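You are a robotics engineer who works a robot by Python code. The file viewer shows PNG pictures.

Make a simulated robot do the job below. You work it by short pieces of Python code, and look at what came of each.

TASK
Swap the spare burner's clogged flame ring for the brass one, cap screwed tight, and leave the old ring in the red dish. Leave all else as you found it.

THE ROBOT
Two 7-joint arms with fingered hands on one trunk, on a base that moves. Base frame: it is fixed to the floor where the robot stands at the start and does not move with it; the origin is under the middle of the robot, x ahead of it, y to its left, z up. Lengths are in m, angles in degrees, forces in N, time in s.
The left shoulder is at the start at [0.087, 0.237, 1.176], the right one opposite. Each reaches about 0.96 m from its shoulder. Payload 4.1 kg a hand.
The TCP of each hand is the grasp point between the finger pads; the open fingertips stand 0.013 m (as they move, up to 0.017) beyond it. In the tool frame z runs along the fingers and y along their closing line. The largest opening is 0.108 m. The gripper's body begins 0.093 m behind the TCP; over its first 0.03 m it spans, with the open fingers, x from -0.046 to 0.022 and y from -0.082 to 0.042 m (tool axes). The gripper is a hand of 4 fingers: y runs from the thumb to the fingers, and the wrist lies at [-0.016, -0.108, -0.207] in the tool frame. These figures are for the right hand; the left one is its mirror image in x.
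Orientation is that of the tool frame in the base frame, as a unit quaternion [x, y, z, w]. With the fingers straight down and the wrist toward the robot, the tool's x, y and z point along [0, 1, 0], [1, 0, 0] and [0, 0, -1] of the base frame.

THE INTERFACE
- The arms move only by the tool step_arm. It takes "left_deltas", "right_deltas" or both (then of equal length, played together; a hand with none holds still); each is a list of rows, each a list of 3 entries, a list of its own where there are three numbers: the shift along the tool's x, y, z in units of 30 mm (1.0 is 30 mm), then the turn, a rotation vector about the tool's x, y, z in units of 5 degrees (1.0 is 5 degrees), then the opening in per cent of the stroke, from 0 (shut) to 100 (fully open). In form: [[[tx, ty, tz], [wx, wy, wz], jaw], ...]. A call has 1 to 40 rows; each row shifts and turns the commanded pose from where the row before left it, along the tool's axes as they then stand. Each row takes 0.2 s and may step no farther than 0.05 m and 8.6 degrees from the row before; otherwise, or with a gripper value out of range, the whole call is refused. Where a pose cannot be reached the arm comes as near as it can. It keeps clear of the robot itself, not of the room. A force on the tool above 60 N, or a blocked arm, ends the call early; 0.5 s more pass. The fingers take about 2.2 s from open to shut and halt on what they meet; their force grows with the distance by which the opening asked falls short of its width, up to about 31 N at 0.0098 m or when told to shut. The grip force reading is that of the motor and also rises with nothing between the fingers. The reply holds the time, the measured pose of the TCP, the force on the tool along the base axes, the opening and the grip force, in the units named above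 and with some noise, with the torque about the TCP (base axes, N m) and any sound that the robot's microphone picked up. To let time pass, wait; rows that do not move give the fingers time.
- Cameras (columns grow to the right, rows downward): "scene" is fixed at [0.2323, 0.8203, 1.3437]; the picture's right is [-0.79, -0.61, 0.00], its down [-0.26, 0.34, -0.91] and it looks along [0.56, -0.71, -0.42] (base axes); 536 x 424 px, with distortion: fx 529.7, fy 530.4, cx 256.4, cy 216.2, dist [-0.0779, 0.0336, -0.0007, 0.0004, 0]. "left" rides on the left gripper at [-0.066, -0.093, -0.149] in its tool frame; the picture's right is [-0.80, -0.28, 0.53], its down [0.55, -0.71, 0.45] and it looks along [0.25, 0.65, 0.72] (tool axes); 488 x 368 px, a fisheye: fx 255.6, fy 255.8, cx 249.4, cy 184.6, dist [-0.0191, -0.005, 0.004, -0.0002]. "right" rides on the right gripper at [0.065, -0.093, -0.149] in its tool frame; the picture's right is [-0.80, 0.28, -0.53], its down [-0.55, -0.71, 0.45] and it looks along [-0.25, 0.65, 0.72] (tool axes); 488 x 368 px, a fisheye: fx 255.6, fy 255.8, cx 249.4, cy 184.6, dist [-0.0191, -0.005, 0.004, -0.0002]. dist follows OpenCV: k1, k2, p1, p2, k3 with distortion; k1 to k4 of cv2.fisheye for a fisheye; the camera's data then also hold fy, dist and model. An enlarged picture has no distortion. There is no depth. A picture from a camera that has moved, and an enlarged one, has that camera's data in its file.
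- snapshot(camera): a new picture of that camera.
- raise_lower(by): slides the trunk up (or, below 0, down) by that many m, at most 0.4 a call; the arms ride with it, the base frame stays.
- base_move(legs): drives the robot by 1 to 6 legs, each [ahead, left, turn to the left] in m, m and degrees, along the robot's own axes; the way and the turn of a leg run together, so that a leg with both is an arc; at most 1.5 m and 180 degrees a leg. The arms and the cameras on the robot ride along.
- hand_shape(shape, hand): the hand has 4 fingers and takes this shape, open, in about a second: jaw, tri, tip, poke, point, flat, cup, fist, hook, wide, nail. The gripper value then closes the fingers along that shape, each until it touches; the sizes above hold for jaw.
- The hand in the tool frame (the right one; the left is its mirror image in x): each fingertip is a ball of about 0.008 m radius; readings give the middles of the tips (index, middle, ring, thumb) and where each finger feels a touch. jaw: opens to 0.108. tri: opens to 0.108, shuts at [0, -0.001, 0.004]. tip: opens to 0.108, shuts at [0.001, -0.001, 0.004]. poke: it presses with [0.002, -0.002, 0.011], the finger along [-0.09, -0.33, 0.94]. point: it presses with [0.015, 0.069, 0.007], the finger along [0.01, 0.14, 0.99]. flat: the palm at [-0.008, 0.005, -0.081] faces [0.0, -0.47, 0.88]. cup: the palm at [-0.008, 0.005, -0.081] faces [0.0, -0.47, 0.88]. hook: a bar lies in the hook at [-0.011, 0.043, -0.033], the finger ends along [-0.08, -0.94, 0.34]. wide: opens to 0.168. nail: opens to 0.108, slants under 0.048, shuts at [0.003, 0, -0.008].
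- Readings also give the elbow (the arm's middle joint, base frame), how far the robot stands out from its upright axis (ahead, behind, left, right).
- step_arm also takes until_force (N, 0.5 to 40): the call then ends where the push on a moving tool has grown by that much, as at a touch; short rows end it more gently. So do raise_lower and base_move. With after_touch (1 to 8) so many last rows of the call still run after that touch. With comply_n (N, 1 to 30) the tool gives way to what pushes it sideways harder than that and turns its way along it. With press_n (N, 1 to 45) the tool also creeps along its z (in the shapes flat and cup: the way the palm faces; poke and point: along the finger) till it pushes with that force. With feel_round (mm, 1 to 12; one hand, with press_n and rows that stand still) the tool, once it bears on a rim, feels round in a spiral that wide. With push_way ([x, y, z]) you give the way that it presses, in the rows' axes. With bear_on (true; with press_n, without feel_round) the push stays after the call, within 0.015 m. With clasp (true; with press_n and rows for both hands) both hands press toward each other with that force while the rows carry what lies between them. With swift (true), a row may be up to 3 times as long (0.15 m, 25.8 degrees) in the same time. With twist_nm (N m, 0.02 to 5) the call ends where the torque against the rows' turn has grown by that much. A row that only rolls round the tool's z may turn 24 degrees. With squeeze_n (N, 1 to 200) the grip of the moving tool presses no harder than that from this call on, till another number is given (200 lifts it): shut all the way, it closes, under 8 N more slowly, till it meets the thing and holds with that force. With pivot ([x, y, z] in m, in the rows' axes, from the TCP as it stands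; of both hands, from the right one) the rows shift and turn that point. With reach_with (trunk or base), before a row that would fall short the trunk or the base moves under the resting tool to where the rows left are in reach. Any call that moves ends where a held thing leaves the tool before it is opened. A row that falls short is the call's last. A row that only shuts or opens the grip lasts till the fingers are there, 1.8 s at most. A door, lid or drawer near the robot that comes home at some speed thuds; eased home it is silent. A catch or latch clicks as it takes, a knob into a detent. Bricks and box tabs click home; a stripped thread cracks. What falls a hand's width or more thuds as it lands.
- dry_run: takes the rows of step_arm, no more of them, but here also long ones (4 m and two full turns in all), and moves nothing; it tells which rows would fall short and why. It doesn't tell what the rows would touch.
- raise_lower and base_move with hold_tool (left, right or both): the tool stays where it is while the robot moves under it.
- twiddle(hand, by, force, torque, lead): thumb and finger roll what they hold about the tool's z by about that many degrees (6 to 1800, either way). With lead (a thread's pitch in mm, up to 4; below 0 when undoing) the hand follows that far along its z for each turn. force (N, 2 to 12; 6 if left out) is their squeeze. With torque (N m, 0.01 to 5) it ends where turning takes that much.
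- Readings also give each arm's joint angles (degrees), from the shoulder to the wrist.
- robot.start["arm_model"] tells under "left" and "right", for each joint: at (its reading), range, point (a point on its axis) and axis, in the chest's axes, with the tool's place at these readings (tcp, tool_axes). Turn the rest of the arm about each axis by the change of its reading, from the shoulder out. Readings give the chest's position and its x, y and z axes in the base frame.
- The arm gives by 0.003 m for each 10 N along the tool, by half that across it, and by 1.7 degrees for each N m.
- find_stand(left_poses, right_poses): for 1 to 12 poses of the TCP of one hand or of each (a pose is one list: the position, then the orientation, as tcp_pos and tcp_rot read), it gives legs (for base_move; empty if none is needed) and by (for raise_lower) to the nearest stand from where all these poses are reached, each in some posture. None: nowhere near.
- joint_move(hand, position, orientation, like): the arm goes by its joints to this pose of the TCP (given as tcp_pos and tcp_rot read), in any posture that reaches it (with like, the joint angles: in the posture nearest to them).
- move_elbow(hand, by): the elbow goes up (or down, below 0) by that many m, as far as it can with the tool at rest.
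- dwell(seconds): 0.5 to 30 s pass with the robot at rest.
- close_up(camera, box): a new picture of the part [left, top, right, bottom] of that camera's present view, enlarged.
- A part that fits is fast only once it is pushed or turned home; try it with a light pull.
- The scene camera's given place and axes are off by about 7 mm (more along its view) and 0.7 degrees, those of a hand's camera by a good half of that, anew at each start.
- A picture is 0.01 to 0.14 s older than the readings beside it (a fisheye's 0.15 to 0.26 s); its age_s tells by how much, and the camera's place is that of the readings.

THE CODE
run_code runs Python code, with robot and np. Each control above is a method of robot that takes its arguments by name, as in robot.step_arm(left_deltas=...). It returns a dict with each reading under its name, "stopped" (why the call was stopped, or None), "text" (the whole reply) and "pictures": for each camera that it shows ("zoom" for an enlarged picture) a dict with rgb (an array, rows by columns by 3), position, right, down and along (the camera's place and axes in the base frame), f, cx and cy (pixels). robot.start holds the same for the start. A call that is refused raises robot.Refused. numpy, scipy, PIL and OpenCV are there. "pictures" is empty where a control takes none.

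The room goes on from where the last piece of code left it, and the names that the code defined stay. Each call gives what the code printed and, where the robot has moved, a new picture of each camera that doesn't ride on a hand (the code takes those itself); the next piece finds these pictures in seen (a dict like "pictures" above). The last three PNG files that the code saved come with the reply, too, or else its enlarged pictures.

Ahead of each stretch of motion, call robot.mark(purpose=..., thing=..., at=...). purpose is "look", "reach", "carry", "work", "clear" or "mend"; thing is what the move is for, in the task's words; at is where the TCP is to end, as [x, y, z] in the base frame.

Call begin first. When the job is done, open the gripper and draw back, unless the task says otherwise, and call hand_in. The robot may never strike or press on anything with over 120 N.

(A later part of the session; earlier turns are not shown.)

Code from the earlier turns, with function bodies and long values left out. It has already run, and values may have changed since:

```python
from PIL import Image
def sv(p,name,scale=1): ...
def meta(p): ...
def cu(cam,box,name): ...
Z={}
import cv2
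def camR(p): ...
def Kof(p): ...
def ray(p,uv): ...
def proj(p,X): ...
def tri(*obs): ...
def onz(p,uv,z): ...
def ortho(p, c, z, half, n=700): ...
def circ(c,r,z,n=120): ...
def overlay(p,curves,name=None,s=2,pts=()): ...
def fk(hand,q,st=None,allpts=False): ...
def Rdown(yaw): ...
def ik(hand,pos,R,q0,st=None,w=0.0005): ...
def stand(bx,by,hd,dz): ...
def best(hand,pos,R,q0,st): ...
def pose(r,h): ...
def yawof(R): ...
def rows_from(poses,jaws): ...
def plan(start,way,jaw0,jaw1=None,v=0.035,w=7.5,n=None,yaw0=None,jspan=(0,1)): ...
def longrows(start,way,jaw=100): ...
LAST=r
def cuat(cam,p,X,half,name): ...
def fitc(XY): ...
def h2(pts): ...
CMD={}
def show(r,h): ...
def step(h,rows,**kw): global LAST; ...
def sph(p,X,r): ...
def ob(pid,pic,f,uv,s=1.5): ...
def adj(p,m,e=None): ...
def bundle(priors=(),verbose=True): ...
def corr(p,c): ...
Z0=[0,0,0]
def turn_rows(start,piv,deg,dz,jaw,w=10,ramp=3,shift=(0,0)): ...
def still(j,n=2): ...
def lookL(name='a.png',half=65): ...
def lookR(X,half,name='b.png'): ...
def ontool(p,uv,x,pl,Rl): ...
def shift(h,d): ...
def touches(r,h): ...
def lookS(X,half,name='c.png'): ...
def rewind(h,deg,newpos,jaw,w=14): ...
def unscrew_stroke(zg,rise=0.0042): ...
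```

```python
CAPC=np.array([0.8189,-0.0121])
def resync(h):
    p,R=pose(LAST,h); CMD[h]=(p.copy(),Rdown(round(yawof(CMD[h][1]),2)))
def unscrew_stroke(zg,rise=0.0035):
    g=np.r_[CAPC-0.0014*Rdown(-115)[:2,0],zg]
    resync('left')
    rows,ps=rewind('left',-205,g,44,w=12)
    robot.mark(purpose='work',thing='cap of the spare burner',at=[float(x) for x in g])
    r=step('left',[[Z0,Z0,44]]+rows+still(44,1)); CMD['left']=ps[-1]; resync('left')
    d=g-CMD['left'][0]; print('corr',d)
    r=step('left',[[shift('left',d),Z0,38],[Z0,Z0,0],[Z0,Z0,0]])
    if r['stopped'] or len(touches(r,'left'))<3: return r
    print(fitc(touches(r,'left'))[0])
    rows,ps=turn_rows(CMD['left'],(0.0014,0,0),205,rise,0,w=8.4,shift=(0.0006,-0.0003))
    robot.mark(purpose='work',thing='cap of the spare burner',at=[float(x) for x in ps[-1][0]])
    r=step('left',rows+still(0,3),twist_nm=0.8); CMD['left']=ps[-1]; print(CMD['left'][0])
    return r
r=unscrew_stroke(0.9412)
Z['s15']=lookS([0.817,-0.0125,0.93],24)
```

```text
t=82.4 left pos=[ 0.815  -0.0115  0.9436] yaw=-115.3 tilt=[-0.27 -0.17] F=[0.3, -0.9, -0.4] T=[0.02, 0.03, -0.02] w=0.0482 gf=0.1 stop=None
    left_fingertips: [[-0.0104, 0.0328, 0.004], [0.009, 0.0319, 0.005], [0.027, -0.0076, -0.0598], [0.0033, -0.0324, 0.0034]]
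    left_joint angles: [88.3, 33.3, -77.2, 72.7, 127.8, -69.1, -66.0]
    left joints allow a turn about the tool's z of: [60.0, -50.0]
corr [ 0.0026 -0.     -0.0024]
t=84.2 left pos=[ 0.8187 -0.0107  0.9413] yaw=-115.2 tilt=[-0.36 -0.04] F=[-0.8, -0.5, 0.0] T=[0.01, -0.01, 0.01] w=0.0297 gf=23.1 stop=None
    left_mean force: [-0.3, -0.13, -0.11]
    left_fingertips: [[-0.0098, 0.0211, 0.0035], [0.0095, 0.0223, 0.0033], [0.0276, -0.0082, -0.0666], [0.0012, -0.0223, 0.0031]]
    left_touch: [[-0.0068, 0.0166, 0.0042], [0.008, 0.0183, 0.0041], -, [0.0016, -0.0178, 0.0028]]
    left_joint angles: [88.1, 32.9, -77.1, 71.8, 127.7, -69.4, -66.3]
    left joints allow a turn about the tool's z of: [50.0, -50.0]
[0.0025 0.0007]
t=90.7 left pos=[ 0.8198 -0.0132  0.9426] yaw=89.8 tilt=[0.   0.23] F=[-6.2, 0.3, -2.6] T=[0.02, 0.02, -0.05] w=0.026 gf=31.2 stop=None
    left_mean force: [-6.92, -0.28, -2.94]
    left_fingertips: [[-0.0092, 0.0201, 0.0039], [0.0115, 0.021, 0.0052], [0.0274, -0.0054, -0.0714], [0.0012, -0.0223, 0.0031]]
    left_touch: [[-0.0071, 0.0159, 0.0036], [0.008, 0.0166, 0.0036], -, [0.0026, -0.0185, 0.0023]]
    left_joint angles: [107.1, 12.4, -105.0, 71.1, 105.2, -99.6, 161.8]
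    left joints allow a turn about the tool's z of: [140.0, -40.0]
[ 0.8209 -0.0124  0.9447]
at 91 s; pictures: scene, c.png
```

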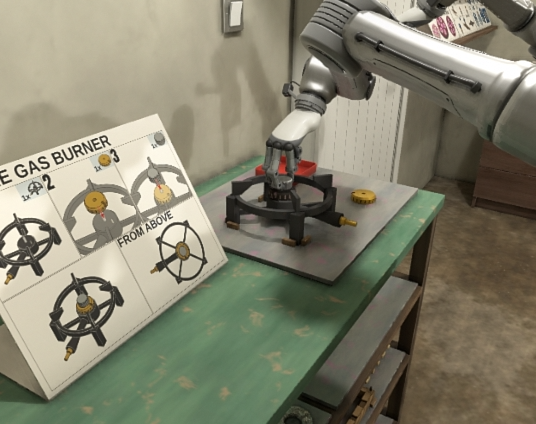

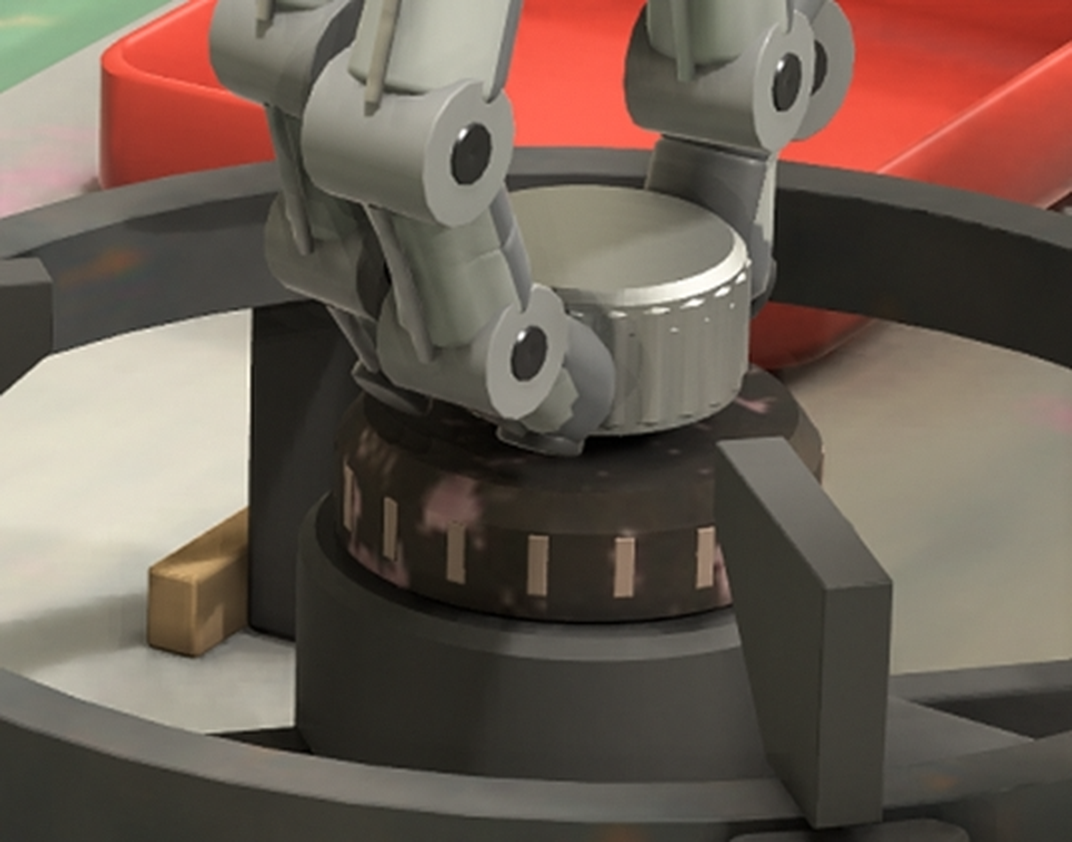

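```python
CAPC=np.array([0.8188,-0.0122])
def unscrew_stroke(zg,rise=0.0035):
    g=np.r_[CAPC-0.0010*Rdown(-115)[:2,0],zg]
    p,R=pose(LAST,'left'); F=np.array(LAST['left_mean force'])
    CMD['left']=(p-F*np.array([0.0003,0.0003,0.0004]),CMD['left'][1])
    rows,ps=rewind('left',-205,g+[0.0015,0,0],44,w=12)
    robot.mark(purpose='work',thing='cap of the spare burner',at=[float(x) for x in g])
    r=step('left',[[Z0,Z0,44]]+rows+[[Z0,Z0,0],[Z0,Z0,0]]); CMD['left']=ps[-1]; resync('left')
    if r['stopped'] or len(touches(r,'left'))<3: return r
    p,R=CMD['left']; piv=R.T@np.r_[CAPC-p[:2],0]; print('piv',piv)
    rows,ps=turn_rows(CMD['left'],piv,205,rise,0,w=8.4)
    robot.mark(purpose='work',thing='cap of the spare burner',at=[float(x) for x in ps[-1][0]])
    r=step('left',rows+still(0,3),twist_nm=0.8); CMD['left']=ps[-1]; print(CMD['left'][0])
    return r
r=unscrew_stroke(0.9420,0.004)
Z['s16']=lookS([0.817,-0.0125,0.93],24)
```

```text
t=99.3 left pos=[ 0.8191 -0.0104  0.941 ] yaw=-115.2 tilt=[-0.25 -0.06] F=[0.0, -1.3, 1.2] T=[-0.01, 0.01, 0.03] w=0.026 gf=27.3 stop=None
    left_mean force: [-0.26, -1.22, -0.16]
    left_fingertips: [[-0.0098, 0.021, 0.0037], [0.0102, 0.0215, 0.0045], [0.0263, -0.0088, -0.067], [0.0011, -0.0223, 0.0034]]
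    left_touch: [[-0.0079, 0.0168, 0.0036], [0.0084, 0.0177, 0.0037], -, [0.0013, -0.017, 0.0026]]
    left_joint angles: [89.2, 33.1, -78.0, 71.6, 129.0, -69.3, -66.5]
    left joints allow a turn about the tool's z of: [50.0, -50.0]
piv [0.0005 0.0018 0.    ]
t=105.8 left pos=[ 0.8193 -0.0137  0.943 ] yaw=89.7 tilt=[-0.46  0.46] F=[1.8, 1.2, -7.0] T=[0.07, -0.03, -0.03] w=0.0247 gf=31.3 stop=None
    left_mean force: [2.17, 1.28, -6.37]
    left_fingertips: [[-0.0098, 0.021, 0.0037], [0.0095, 0.0206, 0.0037], [0.0274, -0.0043, -0.0708], [0.0006, -0.0215, 0.0012]]
    left_touch: [[-0.008, 0.0173, 0.0037], [0.0074, 0.0168, 0.0038], -, [0.0009, -0.017, 0.0018]]
    left_joint angles: [107.4, 12.3, -105.2, 71.3, 105.7, -99.5, 161.7]
    left joints allow a turn about the tool's z of: [140.0, -40.0]
[ 0.8193 -0.014   0.945 ]
at 106 s; pictures: scene, c.png
```

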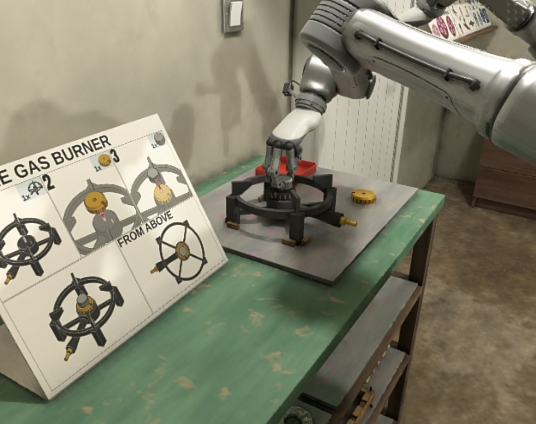

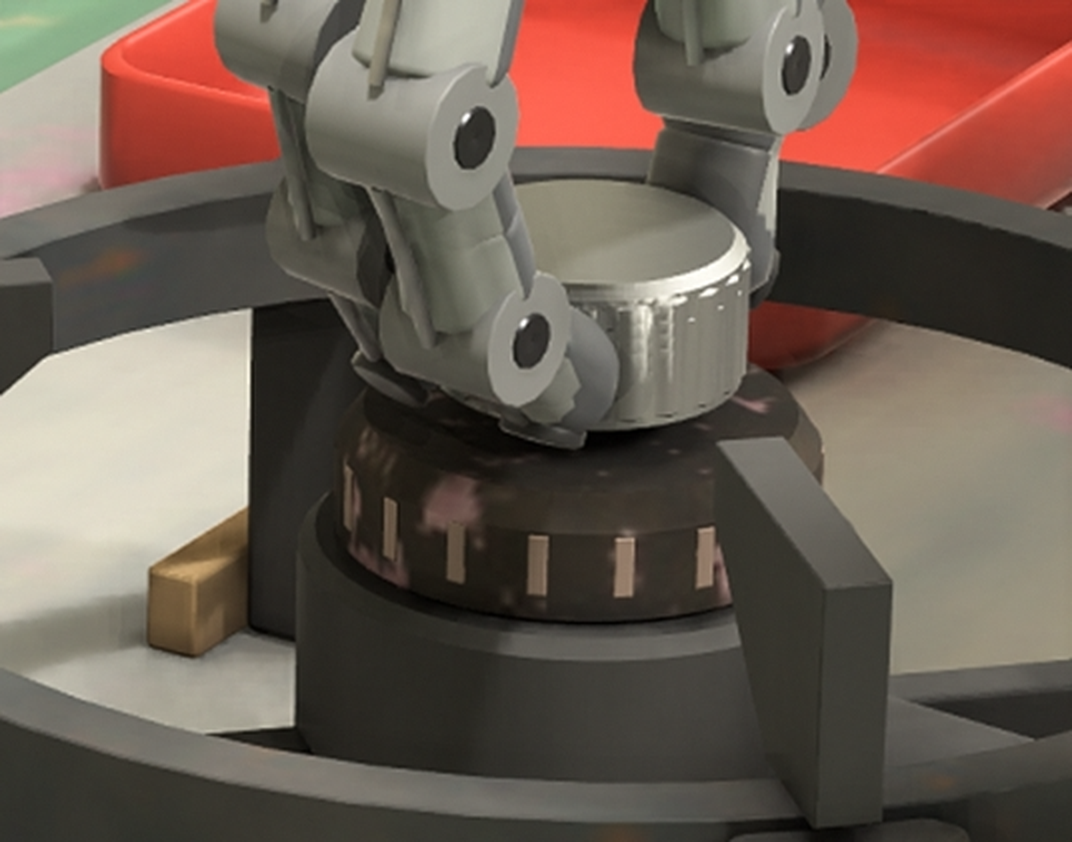

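```python
Z['s_c3']=cu('scene',[125,152,190,215],'a.png'); sv(Z['s_c3'],'a.png',2)
# rectify on the card plane
A=np.array([0.9369,0.1993,1.1115]);Bc=np.array([0.7967,0.1793,0.8536])
u=np.array([np.sin(np.radians(7)),-np.cos(np.radians(7)),0]); v=(Bc-A)/np.linalg.norm(Bc-A)
def rect(p,u0,u1,v0,v1,s=7000):
    uu,vv=np.meshgrid(np.arange(u0,u1,1/s),np.arange(v0,v1,1/s))
    Xs=A+uu[...,None]*u+vv[...,None]*v
    uv=proj(p,Xs.reshape(-1,3)).reshape(*uu.shape,2).astype(np.float32)
    return cv2.remap(np.asarray(p['rgb']).astype(np.uint8),uv[...,0],uv[...,1],cv2.INTER_CUBIC)
Image.fromarray(rect(Z['s_c3'],-0.14,0,0.04,0.18)).save('b.png')
Image.fromarray(rect(Z['s_c2'],-0.26,-0.12,0.04,0.18)).save('c.png')
```

```text
a.png (421, 536, 3) {'position': array([0.2323, 0.8203, 1.3437]), 'right': array([-0.7897, -0.6135,  0.    ]), 'down': array([-0.2604,  0.3352, -0.9054]), 'along': array([ 0.5555, -0.715 , -0.4245]), 'f': 3527.5, 'cx': 929.6, 'cy': 429.1, 'age_s': 0.101}
at 106 s; pictures: a.png, b.png, c.png
```

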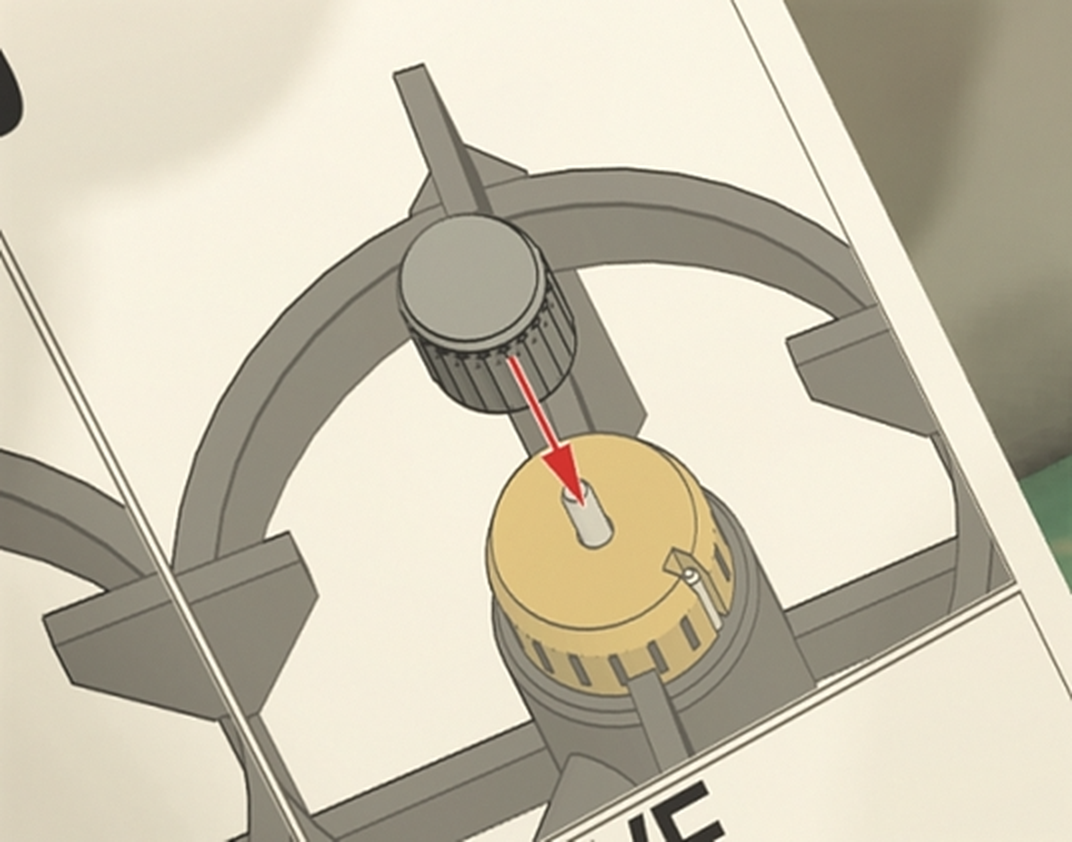

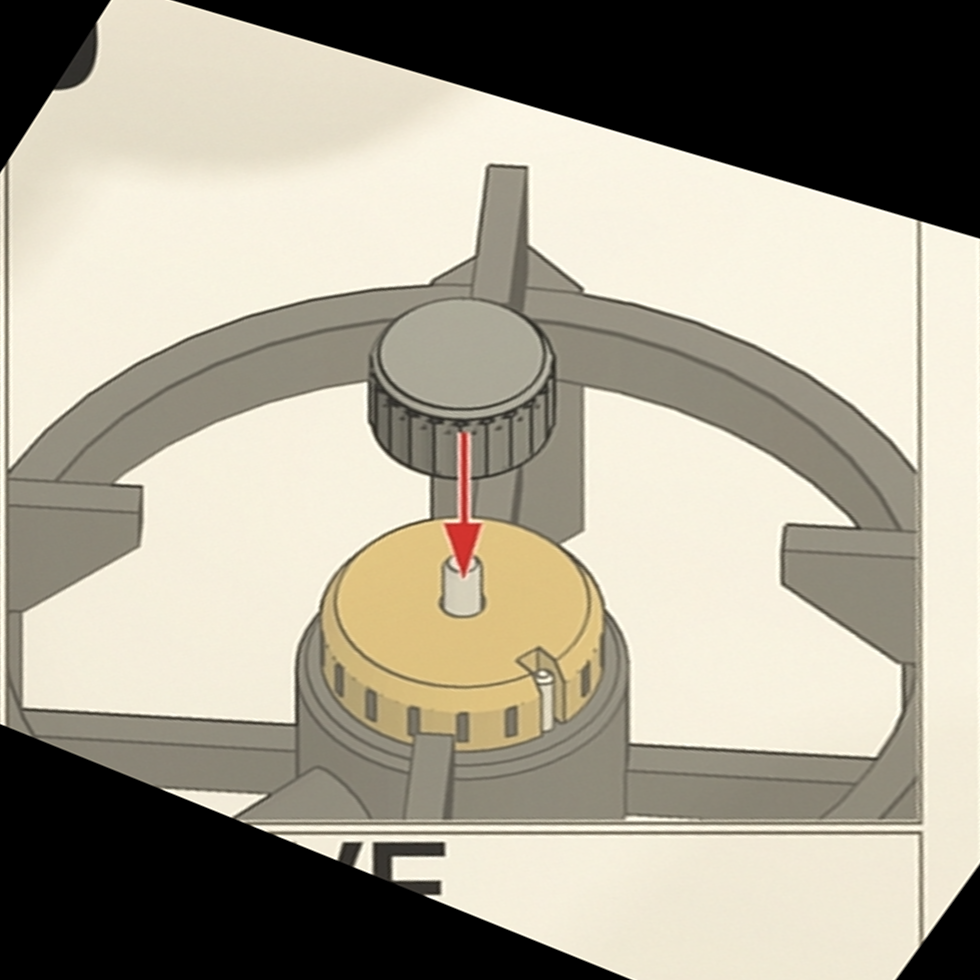

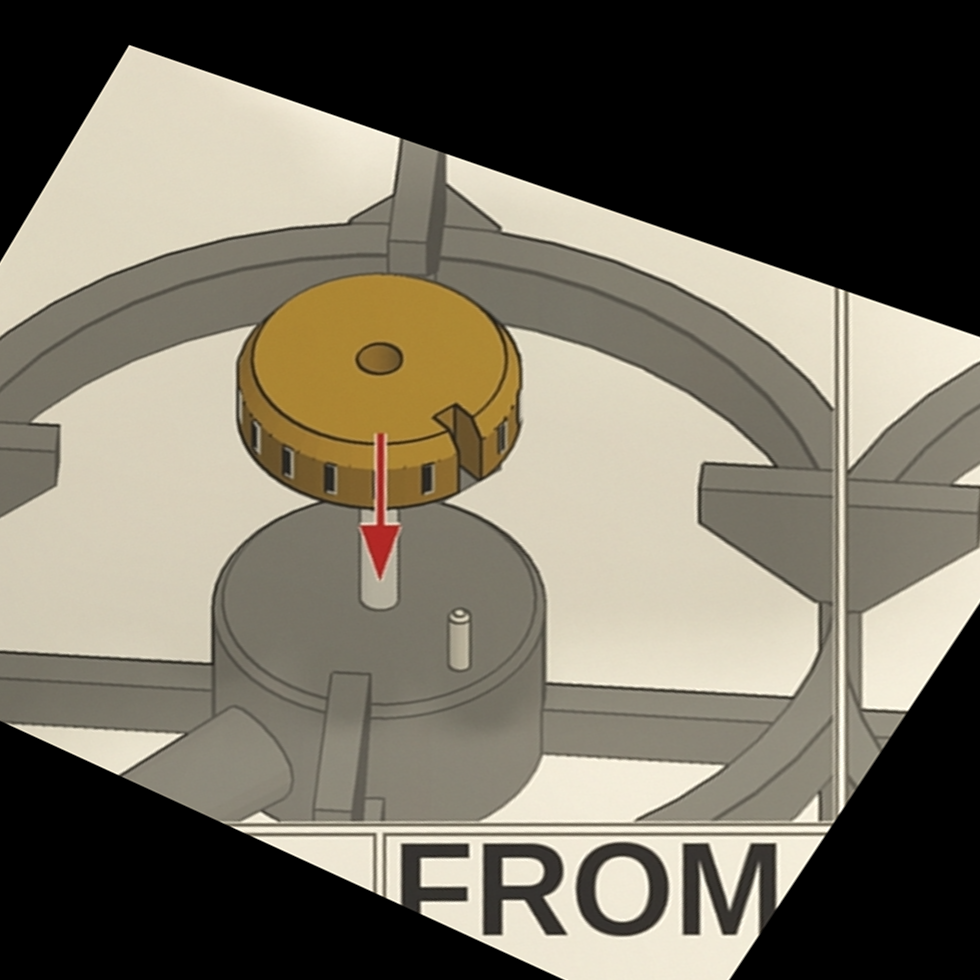

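```python
p,R=pose(LAST,'left'); F=np.array(LAST['left_mean force'])
CMD['left']=(p-F*np.array([0.0003,0.0003,0.0004]),Rdown(90))
rows,ps=plan(CMD['left'],[(0.8195,-0.0125,0.968,7)],48,55,w=8.4,yaw0=90)
robot.mark(purpose='reach',thing='cap of the spare burner',at=[0.819,-0.0122,0.968])
r=step('left',[[Z0,Z0,48]]+rows); CMD['left']=ps[-1]
r=robot.hand_shape(shape='tip',hand='left'); LAST=r; show(r,'left')
_,z=lookL('a.png',80)
_,z=lookR([0.817,-0.0125,0.96],45)
```

```text
t=111.4 left pos=[ 0.8197 -0.0126  0.9687] yaw=6.8 tilt=[-0.26  0.23] F=[-0.1, 0.0, 0.0] T=[0.04, -0.02, -0.01] w=0.0582 gf=0.0 stop=None
    left_fingertips: [[-0.0085, 0.0369, 0.0036], [0.0088, 0.0371, 0.0039], [0.0266, -0.0076, -0.06], [0.0047, -0.0369, 0.0038]]
    left_joint angles: [109.3, 35.1, -109.8, 108.3, 63.4, -63.2, 113.5]
    left joints allow a turn about the tool's z of: [60.0, -120.0]
t=112.3 left pos=[ 0.8197 -0.0124  0.9687] yaw=6.8 tilt=[-0.26  0.23] F=[0.6, -0.3, 0.0] T=[0.01, 0.05, 0.0] w=0.1038 gf=0.0 stop=None
    left_fingertips: [[-0.0004, 0.0571, 0.0048], [0.0106, -0.0043, -0.0483], [0.0266, -0.0076, -0.06], [0.0078, -0.0609, 0.0025]]
    left_joint angles: [109.3, 35.1, -109.8, 108.3, 63.4, -63.2, 113.5]
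at 112 s; pictures: scene, a.png, b.png
```

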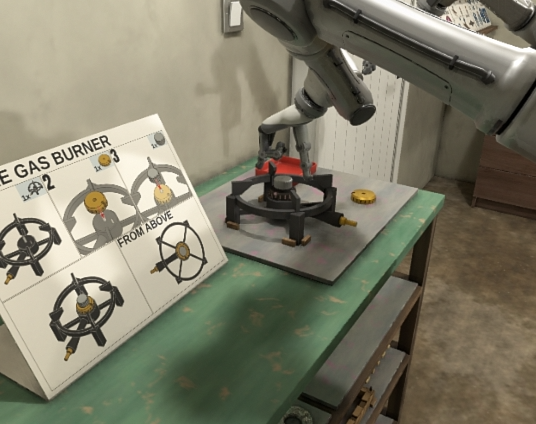

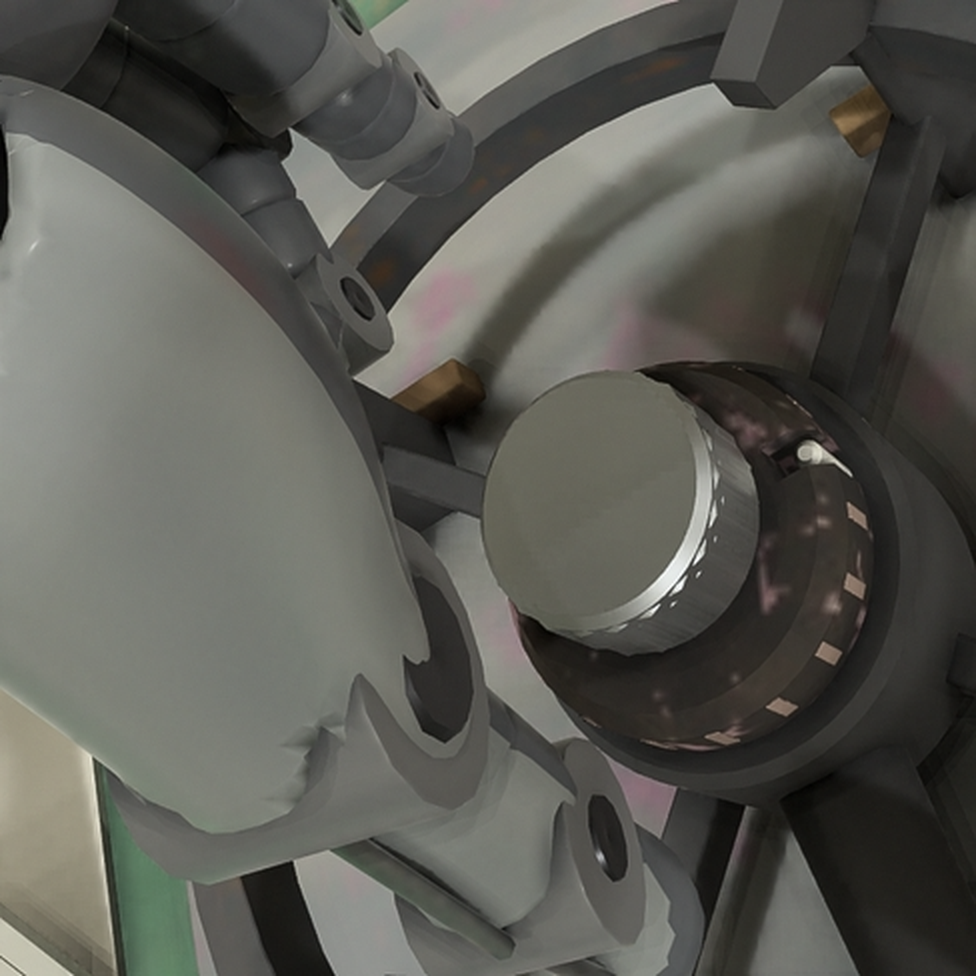

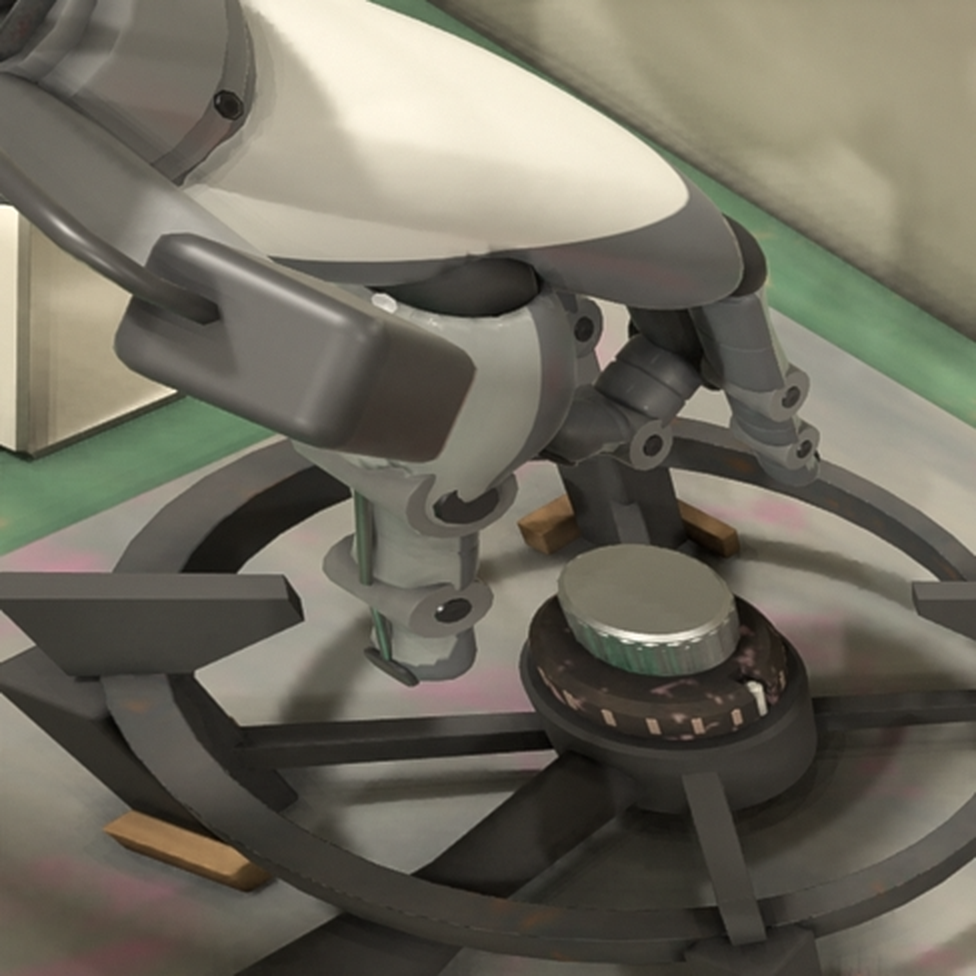

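```python
_,Z['l20']=lookL(None,80); q=corr(Z['l20'],'L')
e=h2([(484,515),(610,372),(695,480),(575,617),(520,416),(672,402),(660,575),(505,580)])
for z in [0.948,0.949,0.950]: print(z,fitc(onz(q,e,z)))
_,Z['r20']=lookR([0.817,-0.0125,0.935],22,None); qr_=corr(Z['r20'],'R')
overlay(qr_,[circ(CAPC,0.0168,0.949)],'b.png')
overlay(q,[circ(CAPC,0.0168,0.949)],'a.png')
```

```text
0.948 (array([ 0.8196, -0.0122]), np.float64(0.0172111455807925), np.float64(0.0002203878472486022))
0.949 (array([ 0.8191, -0.0127]), np.float64(0.017106718641948526), np.float64(0.00021905066558635492))
0.95 (array([ 0.8186, -0.0131]), np.float64(0.017002291703040757), np.float64(0.00021771348392426814))
at 112 s; pictures: b.png, a.png
```

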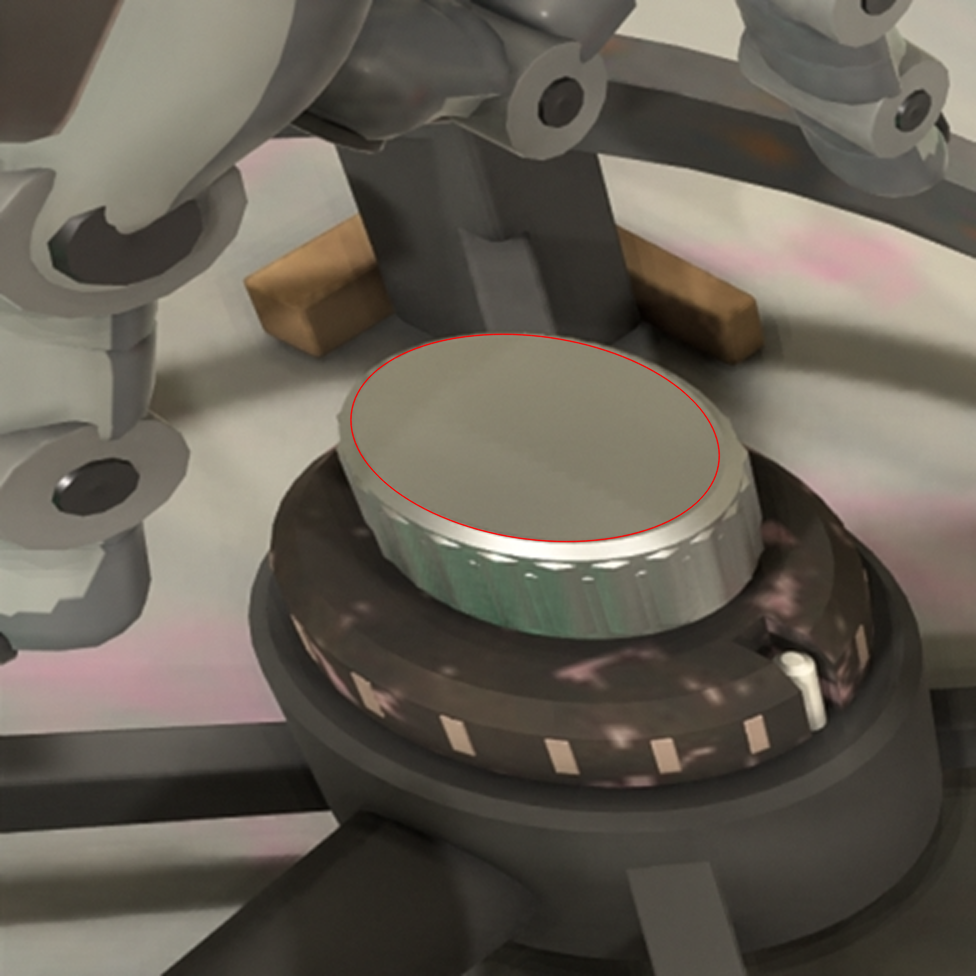

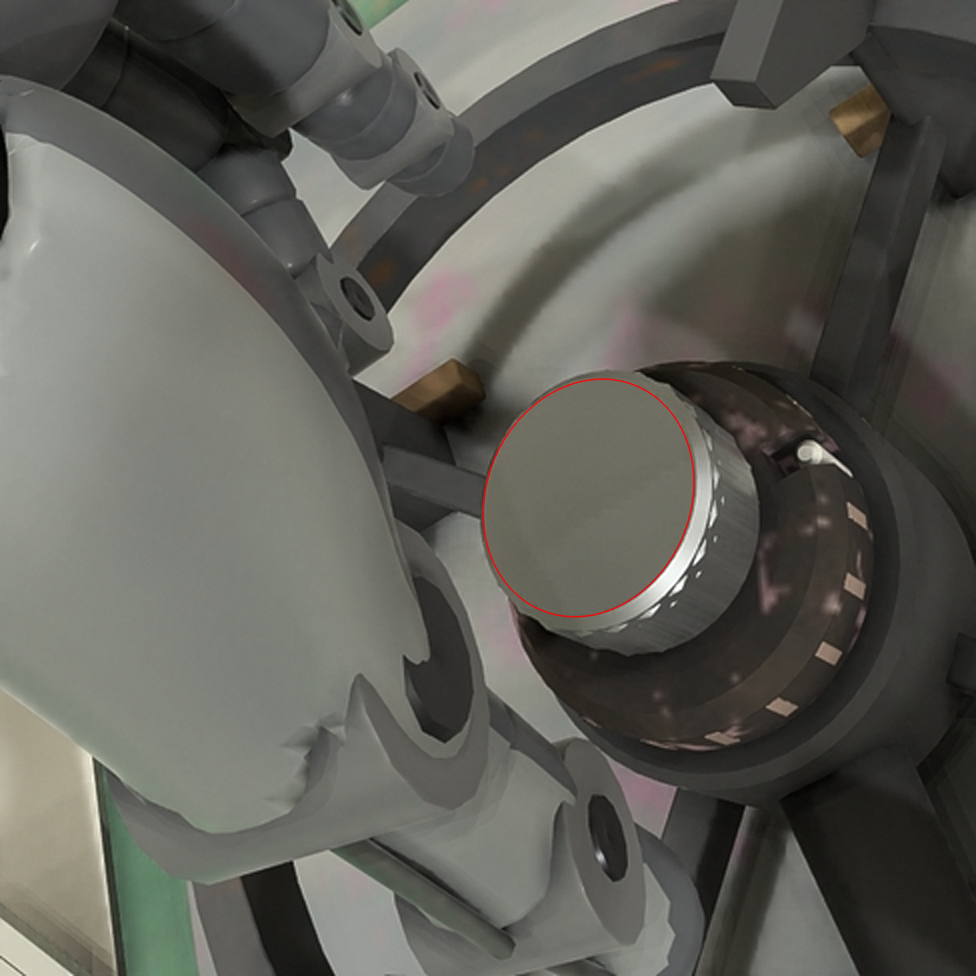

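```python
resync('left')
tgt=(0.8196,-0.0125,0.9432,7)
rows,ps=plan(CMD['left'],[tgt],100,42,n=7)
robot.mark(purpose='reach',thing='cap of the spare burner',at=list(tgt[:3]))
r=step('left',rows); CMD['left']=ps[-1]
robot.mark(purpose='work',thing='cap of the spare burner',at=[0.8196,-0.0125,0.9445])
r=robot.twiddle(hand='left',by=-360,lead=-1.25,force=7); LAST=r; show(r,'left')
Z['s21']=lookS([0.817,-0.0125,0.93],24)
_,z=lookL('a.png',65)
```

```text
t=114.2 left pos=[ 0.8194 -0.0117  0.9436] yaw=6.8 tilt=[-0.26  0.23] F=[-0.2, -0.2, 0.5] T=[0.03, 0.01, 0.01] w=0.0522 gf=0.1 stop=None
    left_fingertips: [[-0.0005, 0.0324, 0.0051], [0.0093, -0.0035, -0.0507], [0.0266, -0.0076, -0.06], [0.0025, -0.0354, 0.0028]]
    left_joint angles: [107.5, 33.9, -111.2, 107.9, 60.8, -62.5, 115.5]
    left joints allow a turn about the tool's z of: [60.0, -130.0]
t=196.2 left pos=[0.8057 0.0061 0.9445] yaw=44.3 tilt=[-1.28  0.79] F=[-0.3, -0.1, -0.4] T=[0.05, 0.02, 0.0] w=0.0636 gf=0.0 stop=it turns too hard, or the strokes slip, at about 0.42 N m
    left_mean force: [-0.83, 0.11, -0.04]
    left_fingertips: [[-0.0006, 0.0405, 0.0039], [0.0093, -0.0035, -0.0507], [0.0268, -0.0072, -0.0597], [0.0044, -0.0396, 0.0023]]
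    left_joint angles: [88.7, 27.5, -83.9, 100.5, 64.2, -105.5, 132.9]
    fingers rolled: -325.0
    strokes: 8
    stopped: it turns too hard, or the strokes slip, at about 0.42 N m
at 196 s; pictures: scene, c.png, a.png
```

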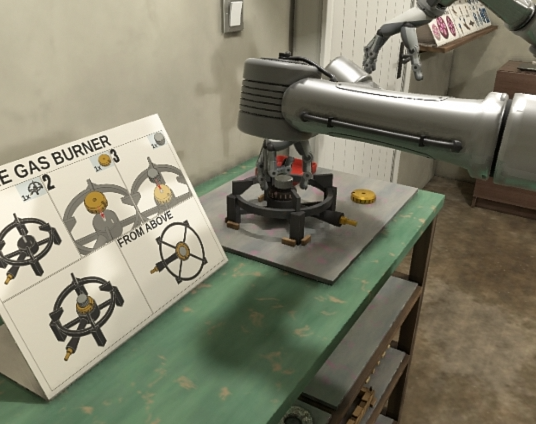

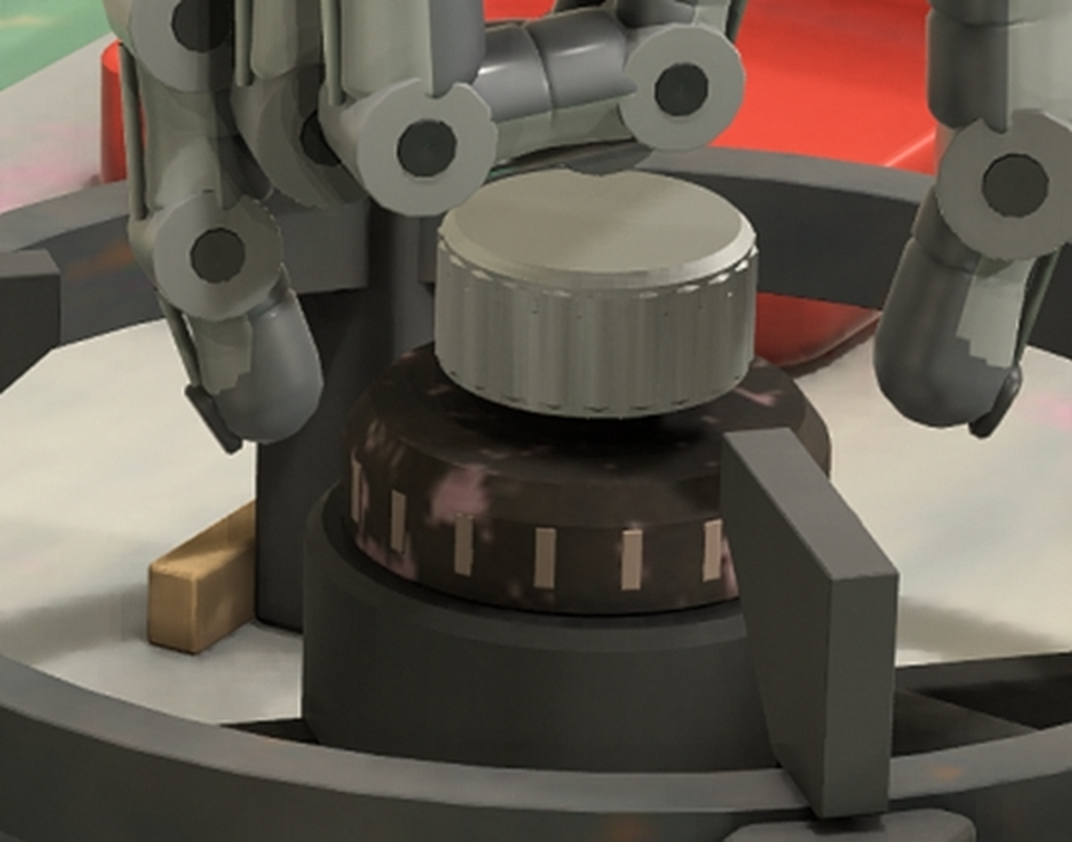

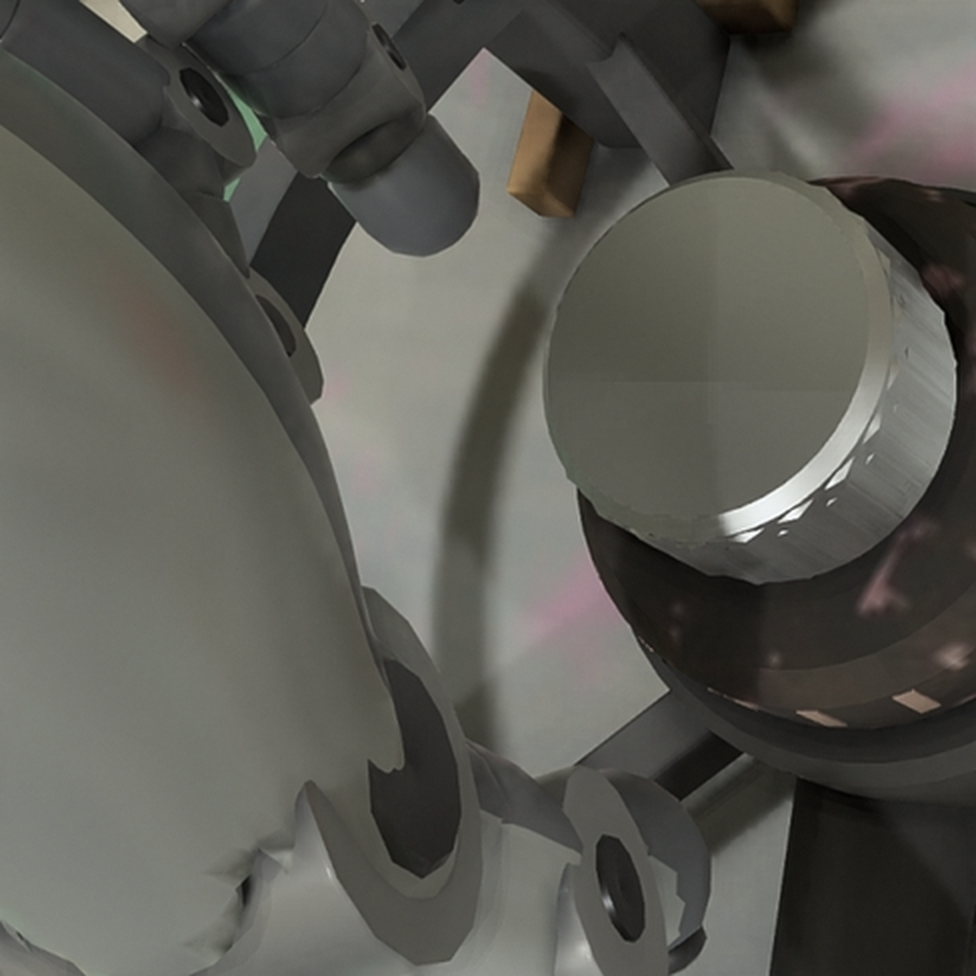

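```python
st=pose(LAST,'left')
rows,ps=plan(st,[(0.807,0.004,0.964,36),(0.8195,-0.013,0.974,-20),(0.8195,-0.013,0.974,-115)],60,60,w=8.4,v=0.012)
print(len(rows),robot.dry_run(left_deltas=rows)['text'])
robot.mark(purpose='mend',thing='cap of the spare burner',at=[0.8195,-0.013,0.974])
r=step('left',rows); CMD['left']=ps[-1]
r=robot.hand_shape(shape='tri',hand='left'); LAST=r; show(r,'left')
_,Z['l22']=lookL(None,80); q=corr(Z['l22'],'L')
overlay(q,[circ(CAPC,0.0168,0.9497)],'a.png')
_,Z['r22']=lookR([0.817,-0.0125,0.935],22,None); qr_=corr(Z['r22'],'R')
overlay(qr_,[circ(CAPC,0.0168,0.9497)],'b.png')
```

```text
22 every row is in reach
left fingertips at the last pose, as now bent (base frame): [[0.801, -0.05, 0.97], [0.828, -0.013, 1.025], [0.846, -0.018, 1.034], [0.839, 0.021, 0.972]]
t=200.9 left pos=[ 0.8174 -0.0139  0.9745] yaw=-115.1 tilt=[ 0.01 -0.47] F=[0.2, -0.1, -0.2] T=[0.0, 0.0, -0.03] w=0.0636 gf=0.1 stop=None
    left_fingertips: [[-0.0006, 0.0405, 0.0039], [0.0093, -0.0035, -0.0507], [0.0268, -0.0072, -0.0597], [0.0048, -0.0396, 0.0023]]
    left_joint angles: [84.7, 32.7, -66.2, 73.3, 120.0, -75.7, -60.9]
    left joints allow a turn about the tool's z of: [50.0, -250.0]
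t=201.8 left pos=[ 0.8176 -0.014   0.9746] yaw=-115.0 tilt=[-0.07 -0.34] F=[-0.3, 0.1, -0.4] T=[0.01, 0.04, -0.02] w=0.1037 gf=0.0 stop=None
    left_fingertips: [[-0.0095, 0.06, 0.0041], [0.0102, 0.0567, 0.0047], [0.0268, -0.0072, -0.0597], [0.0071, -0.0606, 0.0023]]
    left_joint angles: [84.8, 32.7, -66.3, 73.2, 119.9, -75.7, -60.7]
at 202 s; pictures: scene, a.png, b.png
```

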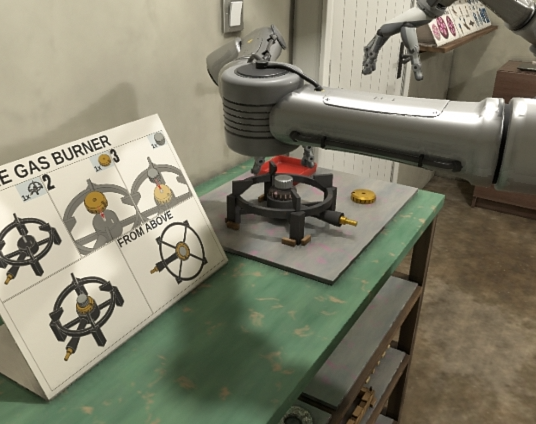

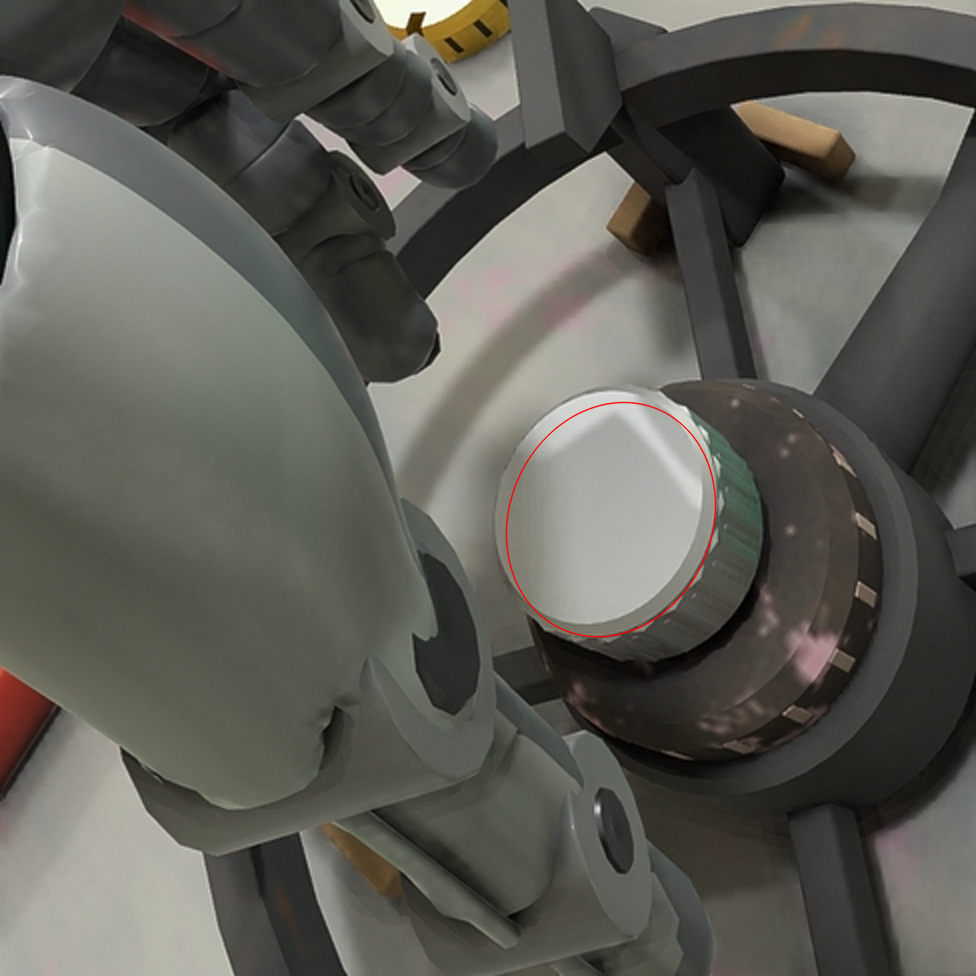

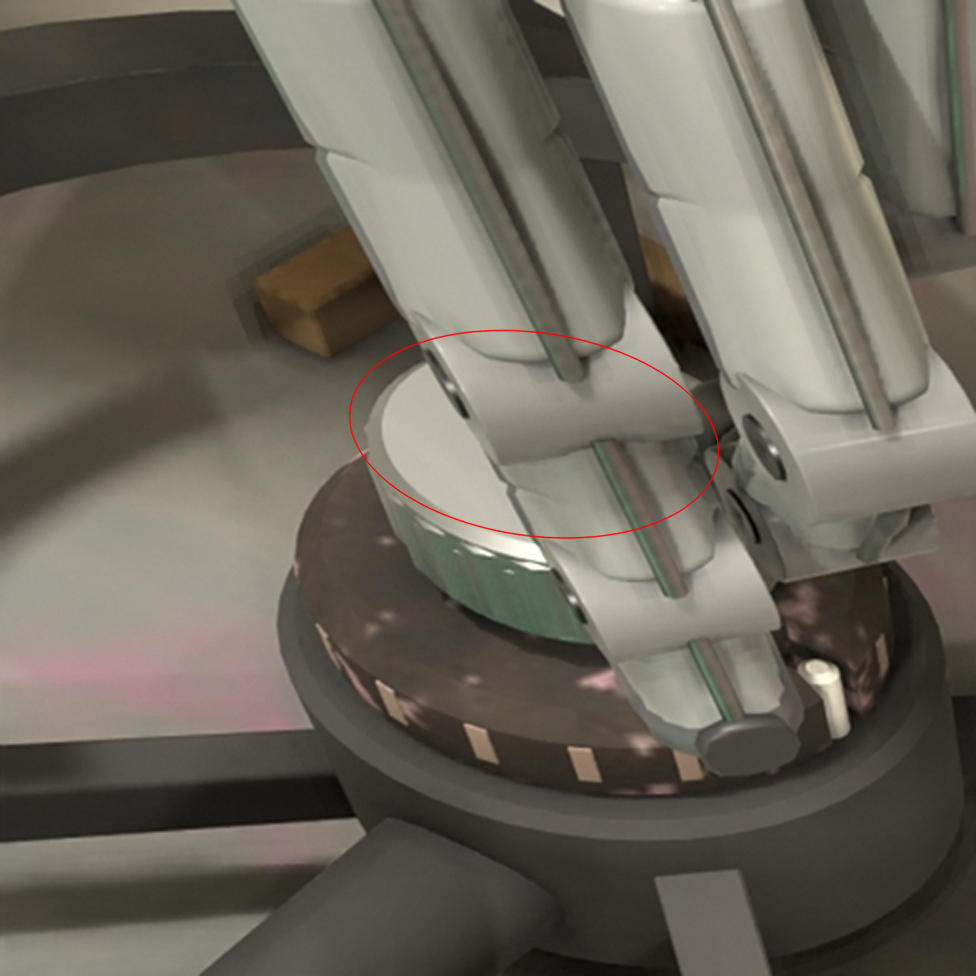

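```python
e=h2([(498,522),(620,390),(703,490),(590,624),(538,422),(680,420),(675,575),(517,590)])
cc=fitc(onz(q,e,0.9497)); print(cc)
CAPC=cc[0]+np.array([-0.0002,0.0003])
resync('left')
g=np.r_[CAPC-0.0010*Rdown(-115)[:2,0],0.9428]
rows,ps=plan(CMD['left'],[tuple(g)+(-115,)],44,44,n=8)
robot.mark(purpose='reach',thing='cap of the spare burner',at=[float(x) for x in g])
r=step('left',rows+[[Z0,Z0,0],[Z0,Z0,0]]); CMD['left']=ps[-1]; resync('left')
def stroke(rise=0.004):
    p,R=CMD['left']; piv=R.T@np.r_[CAPC-p[:2],0]; print('piv',piv)
    rows,ps=turn_rows(CMD['left'],piv,205,rise,0,w=8.4)
    robot.mark(purpose='work',thing='cap of the spare burner',at=[float(x) for x in ps[-1][0]])
    r=step('left',rows+still(0,3),twist_nm=0.8); CMD['left']=ps[-1]; print(CMD['left'][0])
    return r
if not r['stopped'] and len(touches(r,'left'))==3:
    r=stroke()
Z['s23']=lookS([0.817,-0.0125,0.93],24)
```

```text
(array([ 0.8184, -0.0148]), np.float64(0.016947338579506945), np.float64(0.00016012678344736657))
t=205.5 left pos=[ 0.8193 -0.0147  0.9424] yaw=-114.8 tilt=[-0.07 -0.34] F=[-0.5, -2.1, 0.1] T=[-0.04, 0.02, 0.05] w=0.0239 gf=30.9 stop=None
    left_mean force: [-0.08, -2.14, 0.02]
    left_fingertips: [[-0.0112, 0.0189, 0.005], [0.0098, 0.0223, 0.0041], [0.0267, -0.0063, -0.0674], [0.0012, -0.0219, 0.0027]]
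    left_touch: [[-0.0095, 0.015, 0.0051], [0.0086, 0.0172, 0.004], -, [0.0004, -0.0174, 0.0033]]
    left_joint angles: [84.1, 32.3, -69.5, 73.0, 120.7, -72.8, -62.6]
    left joints allow a turn about the tool's z of: [50.0, -220.0]
piv [-0.001   0.0003  0.    ]
t=209.3 left pos=[ 0.8151 -0.0219  0.9453] yaw=-18.1 tilt=[-0.22 -0.87] F=[-0.8, -11.6, -1.9] T=[-0.06, 0.02, -0.09] w=0.0 gf=30.4 stop=stopped in row 15 (left hand): the held thing left the tool; the commanded pose is now the measured one
    left_fingertips: [[-0.0089, 0.0048, 0.0042], [0.0103, 0.0, 0.0003], [0.0265, -0.0051, -0.0716], [-0.0029, -0.0005, 0.0001]]
    left_touch: [-, [0.0118, 0.0047, 0.0013], -, -]
    left_joint angles: [85.9, 40.2, -86.3, 109.2, 50.3, -64.7, 81.4]
    left joints allow a turn about the tool's z of: [150.0, -120.0]
    stopped in row 15 (left hand): the held thing left the tool; the commanded pose is now the measured one
[ 0.8172 -0.0148  0.9464]
at 209 s; pictures: scene, c.png
```

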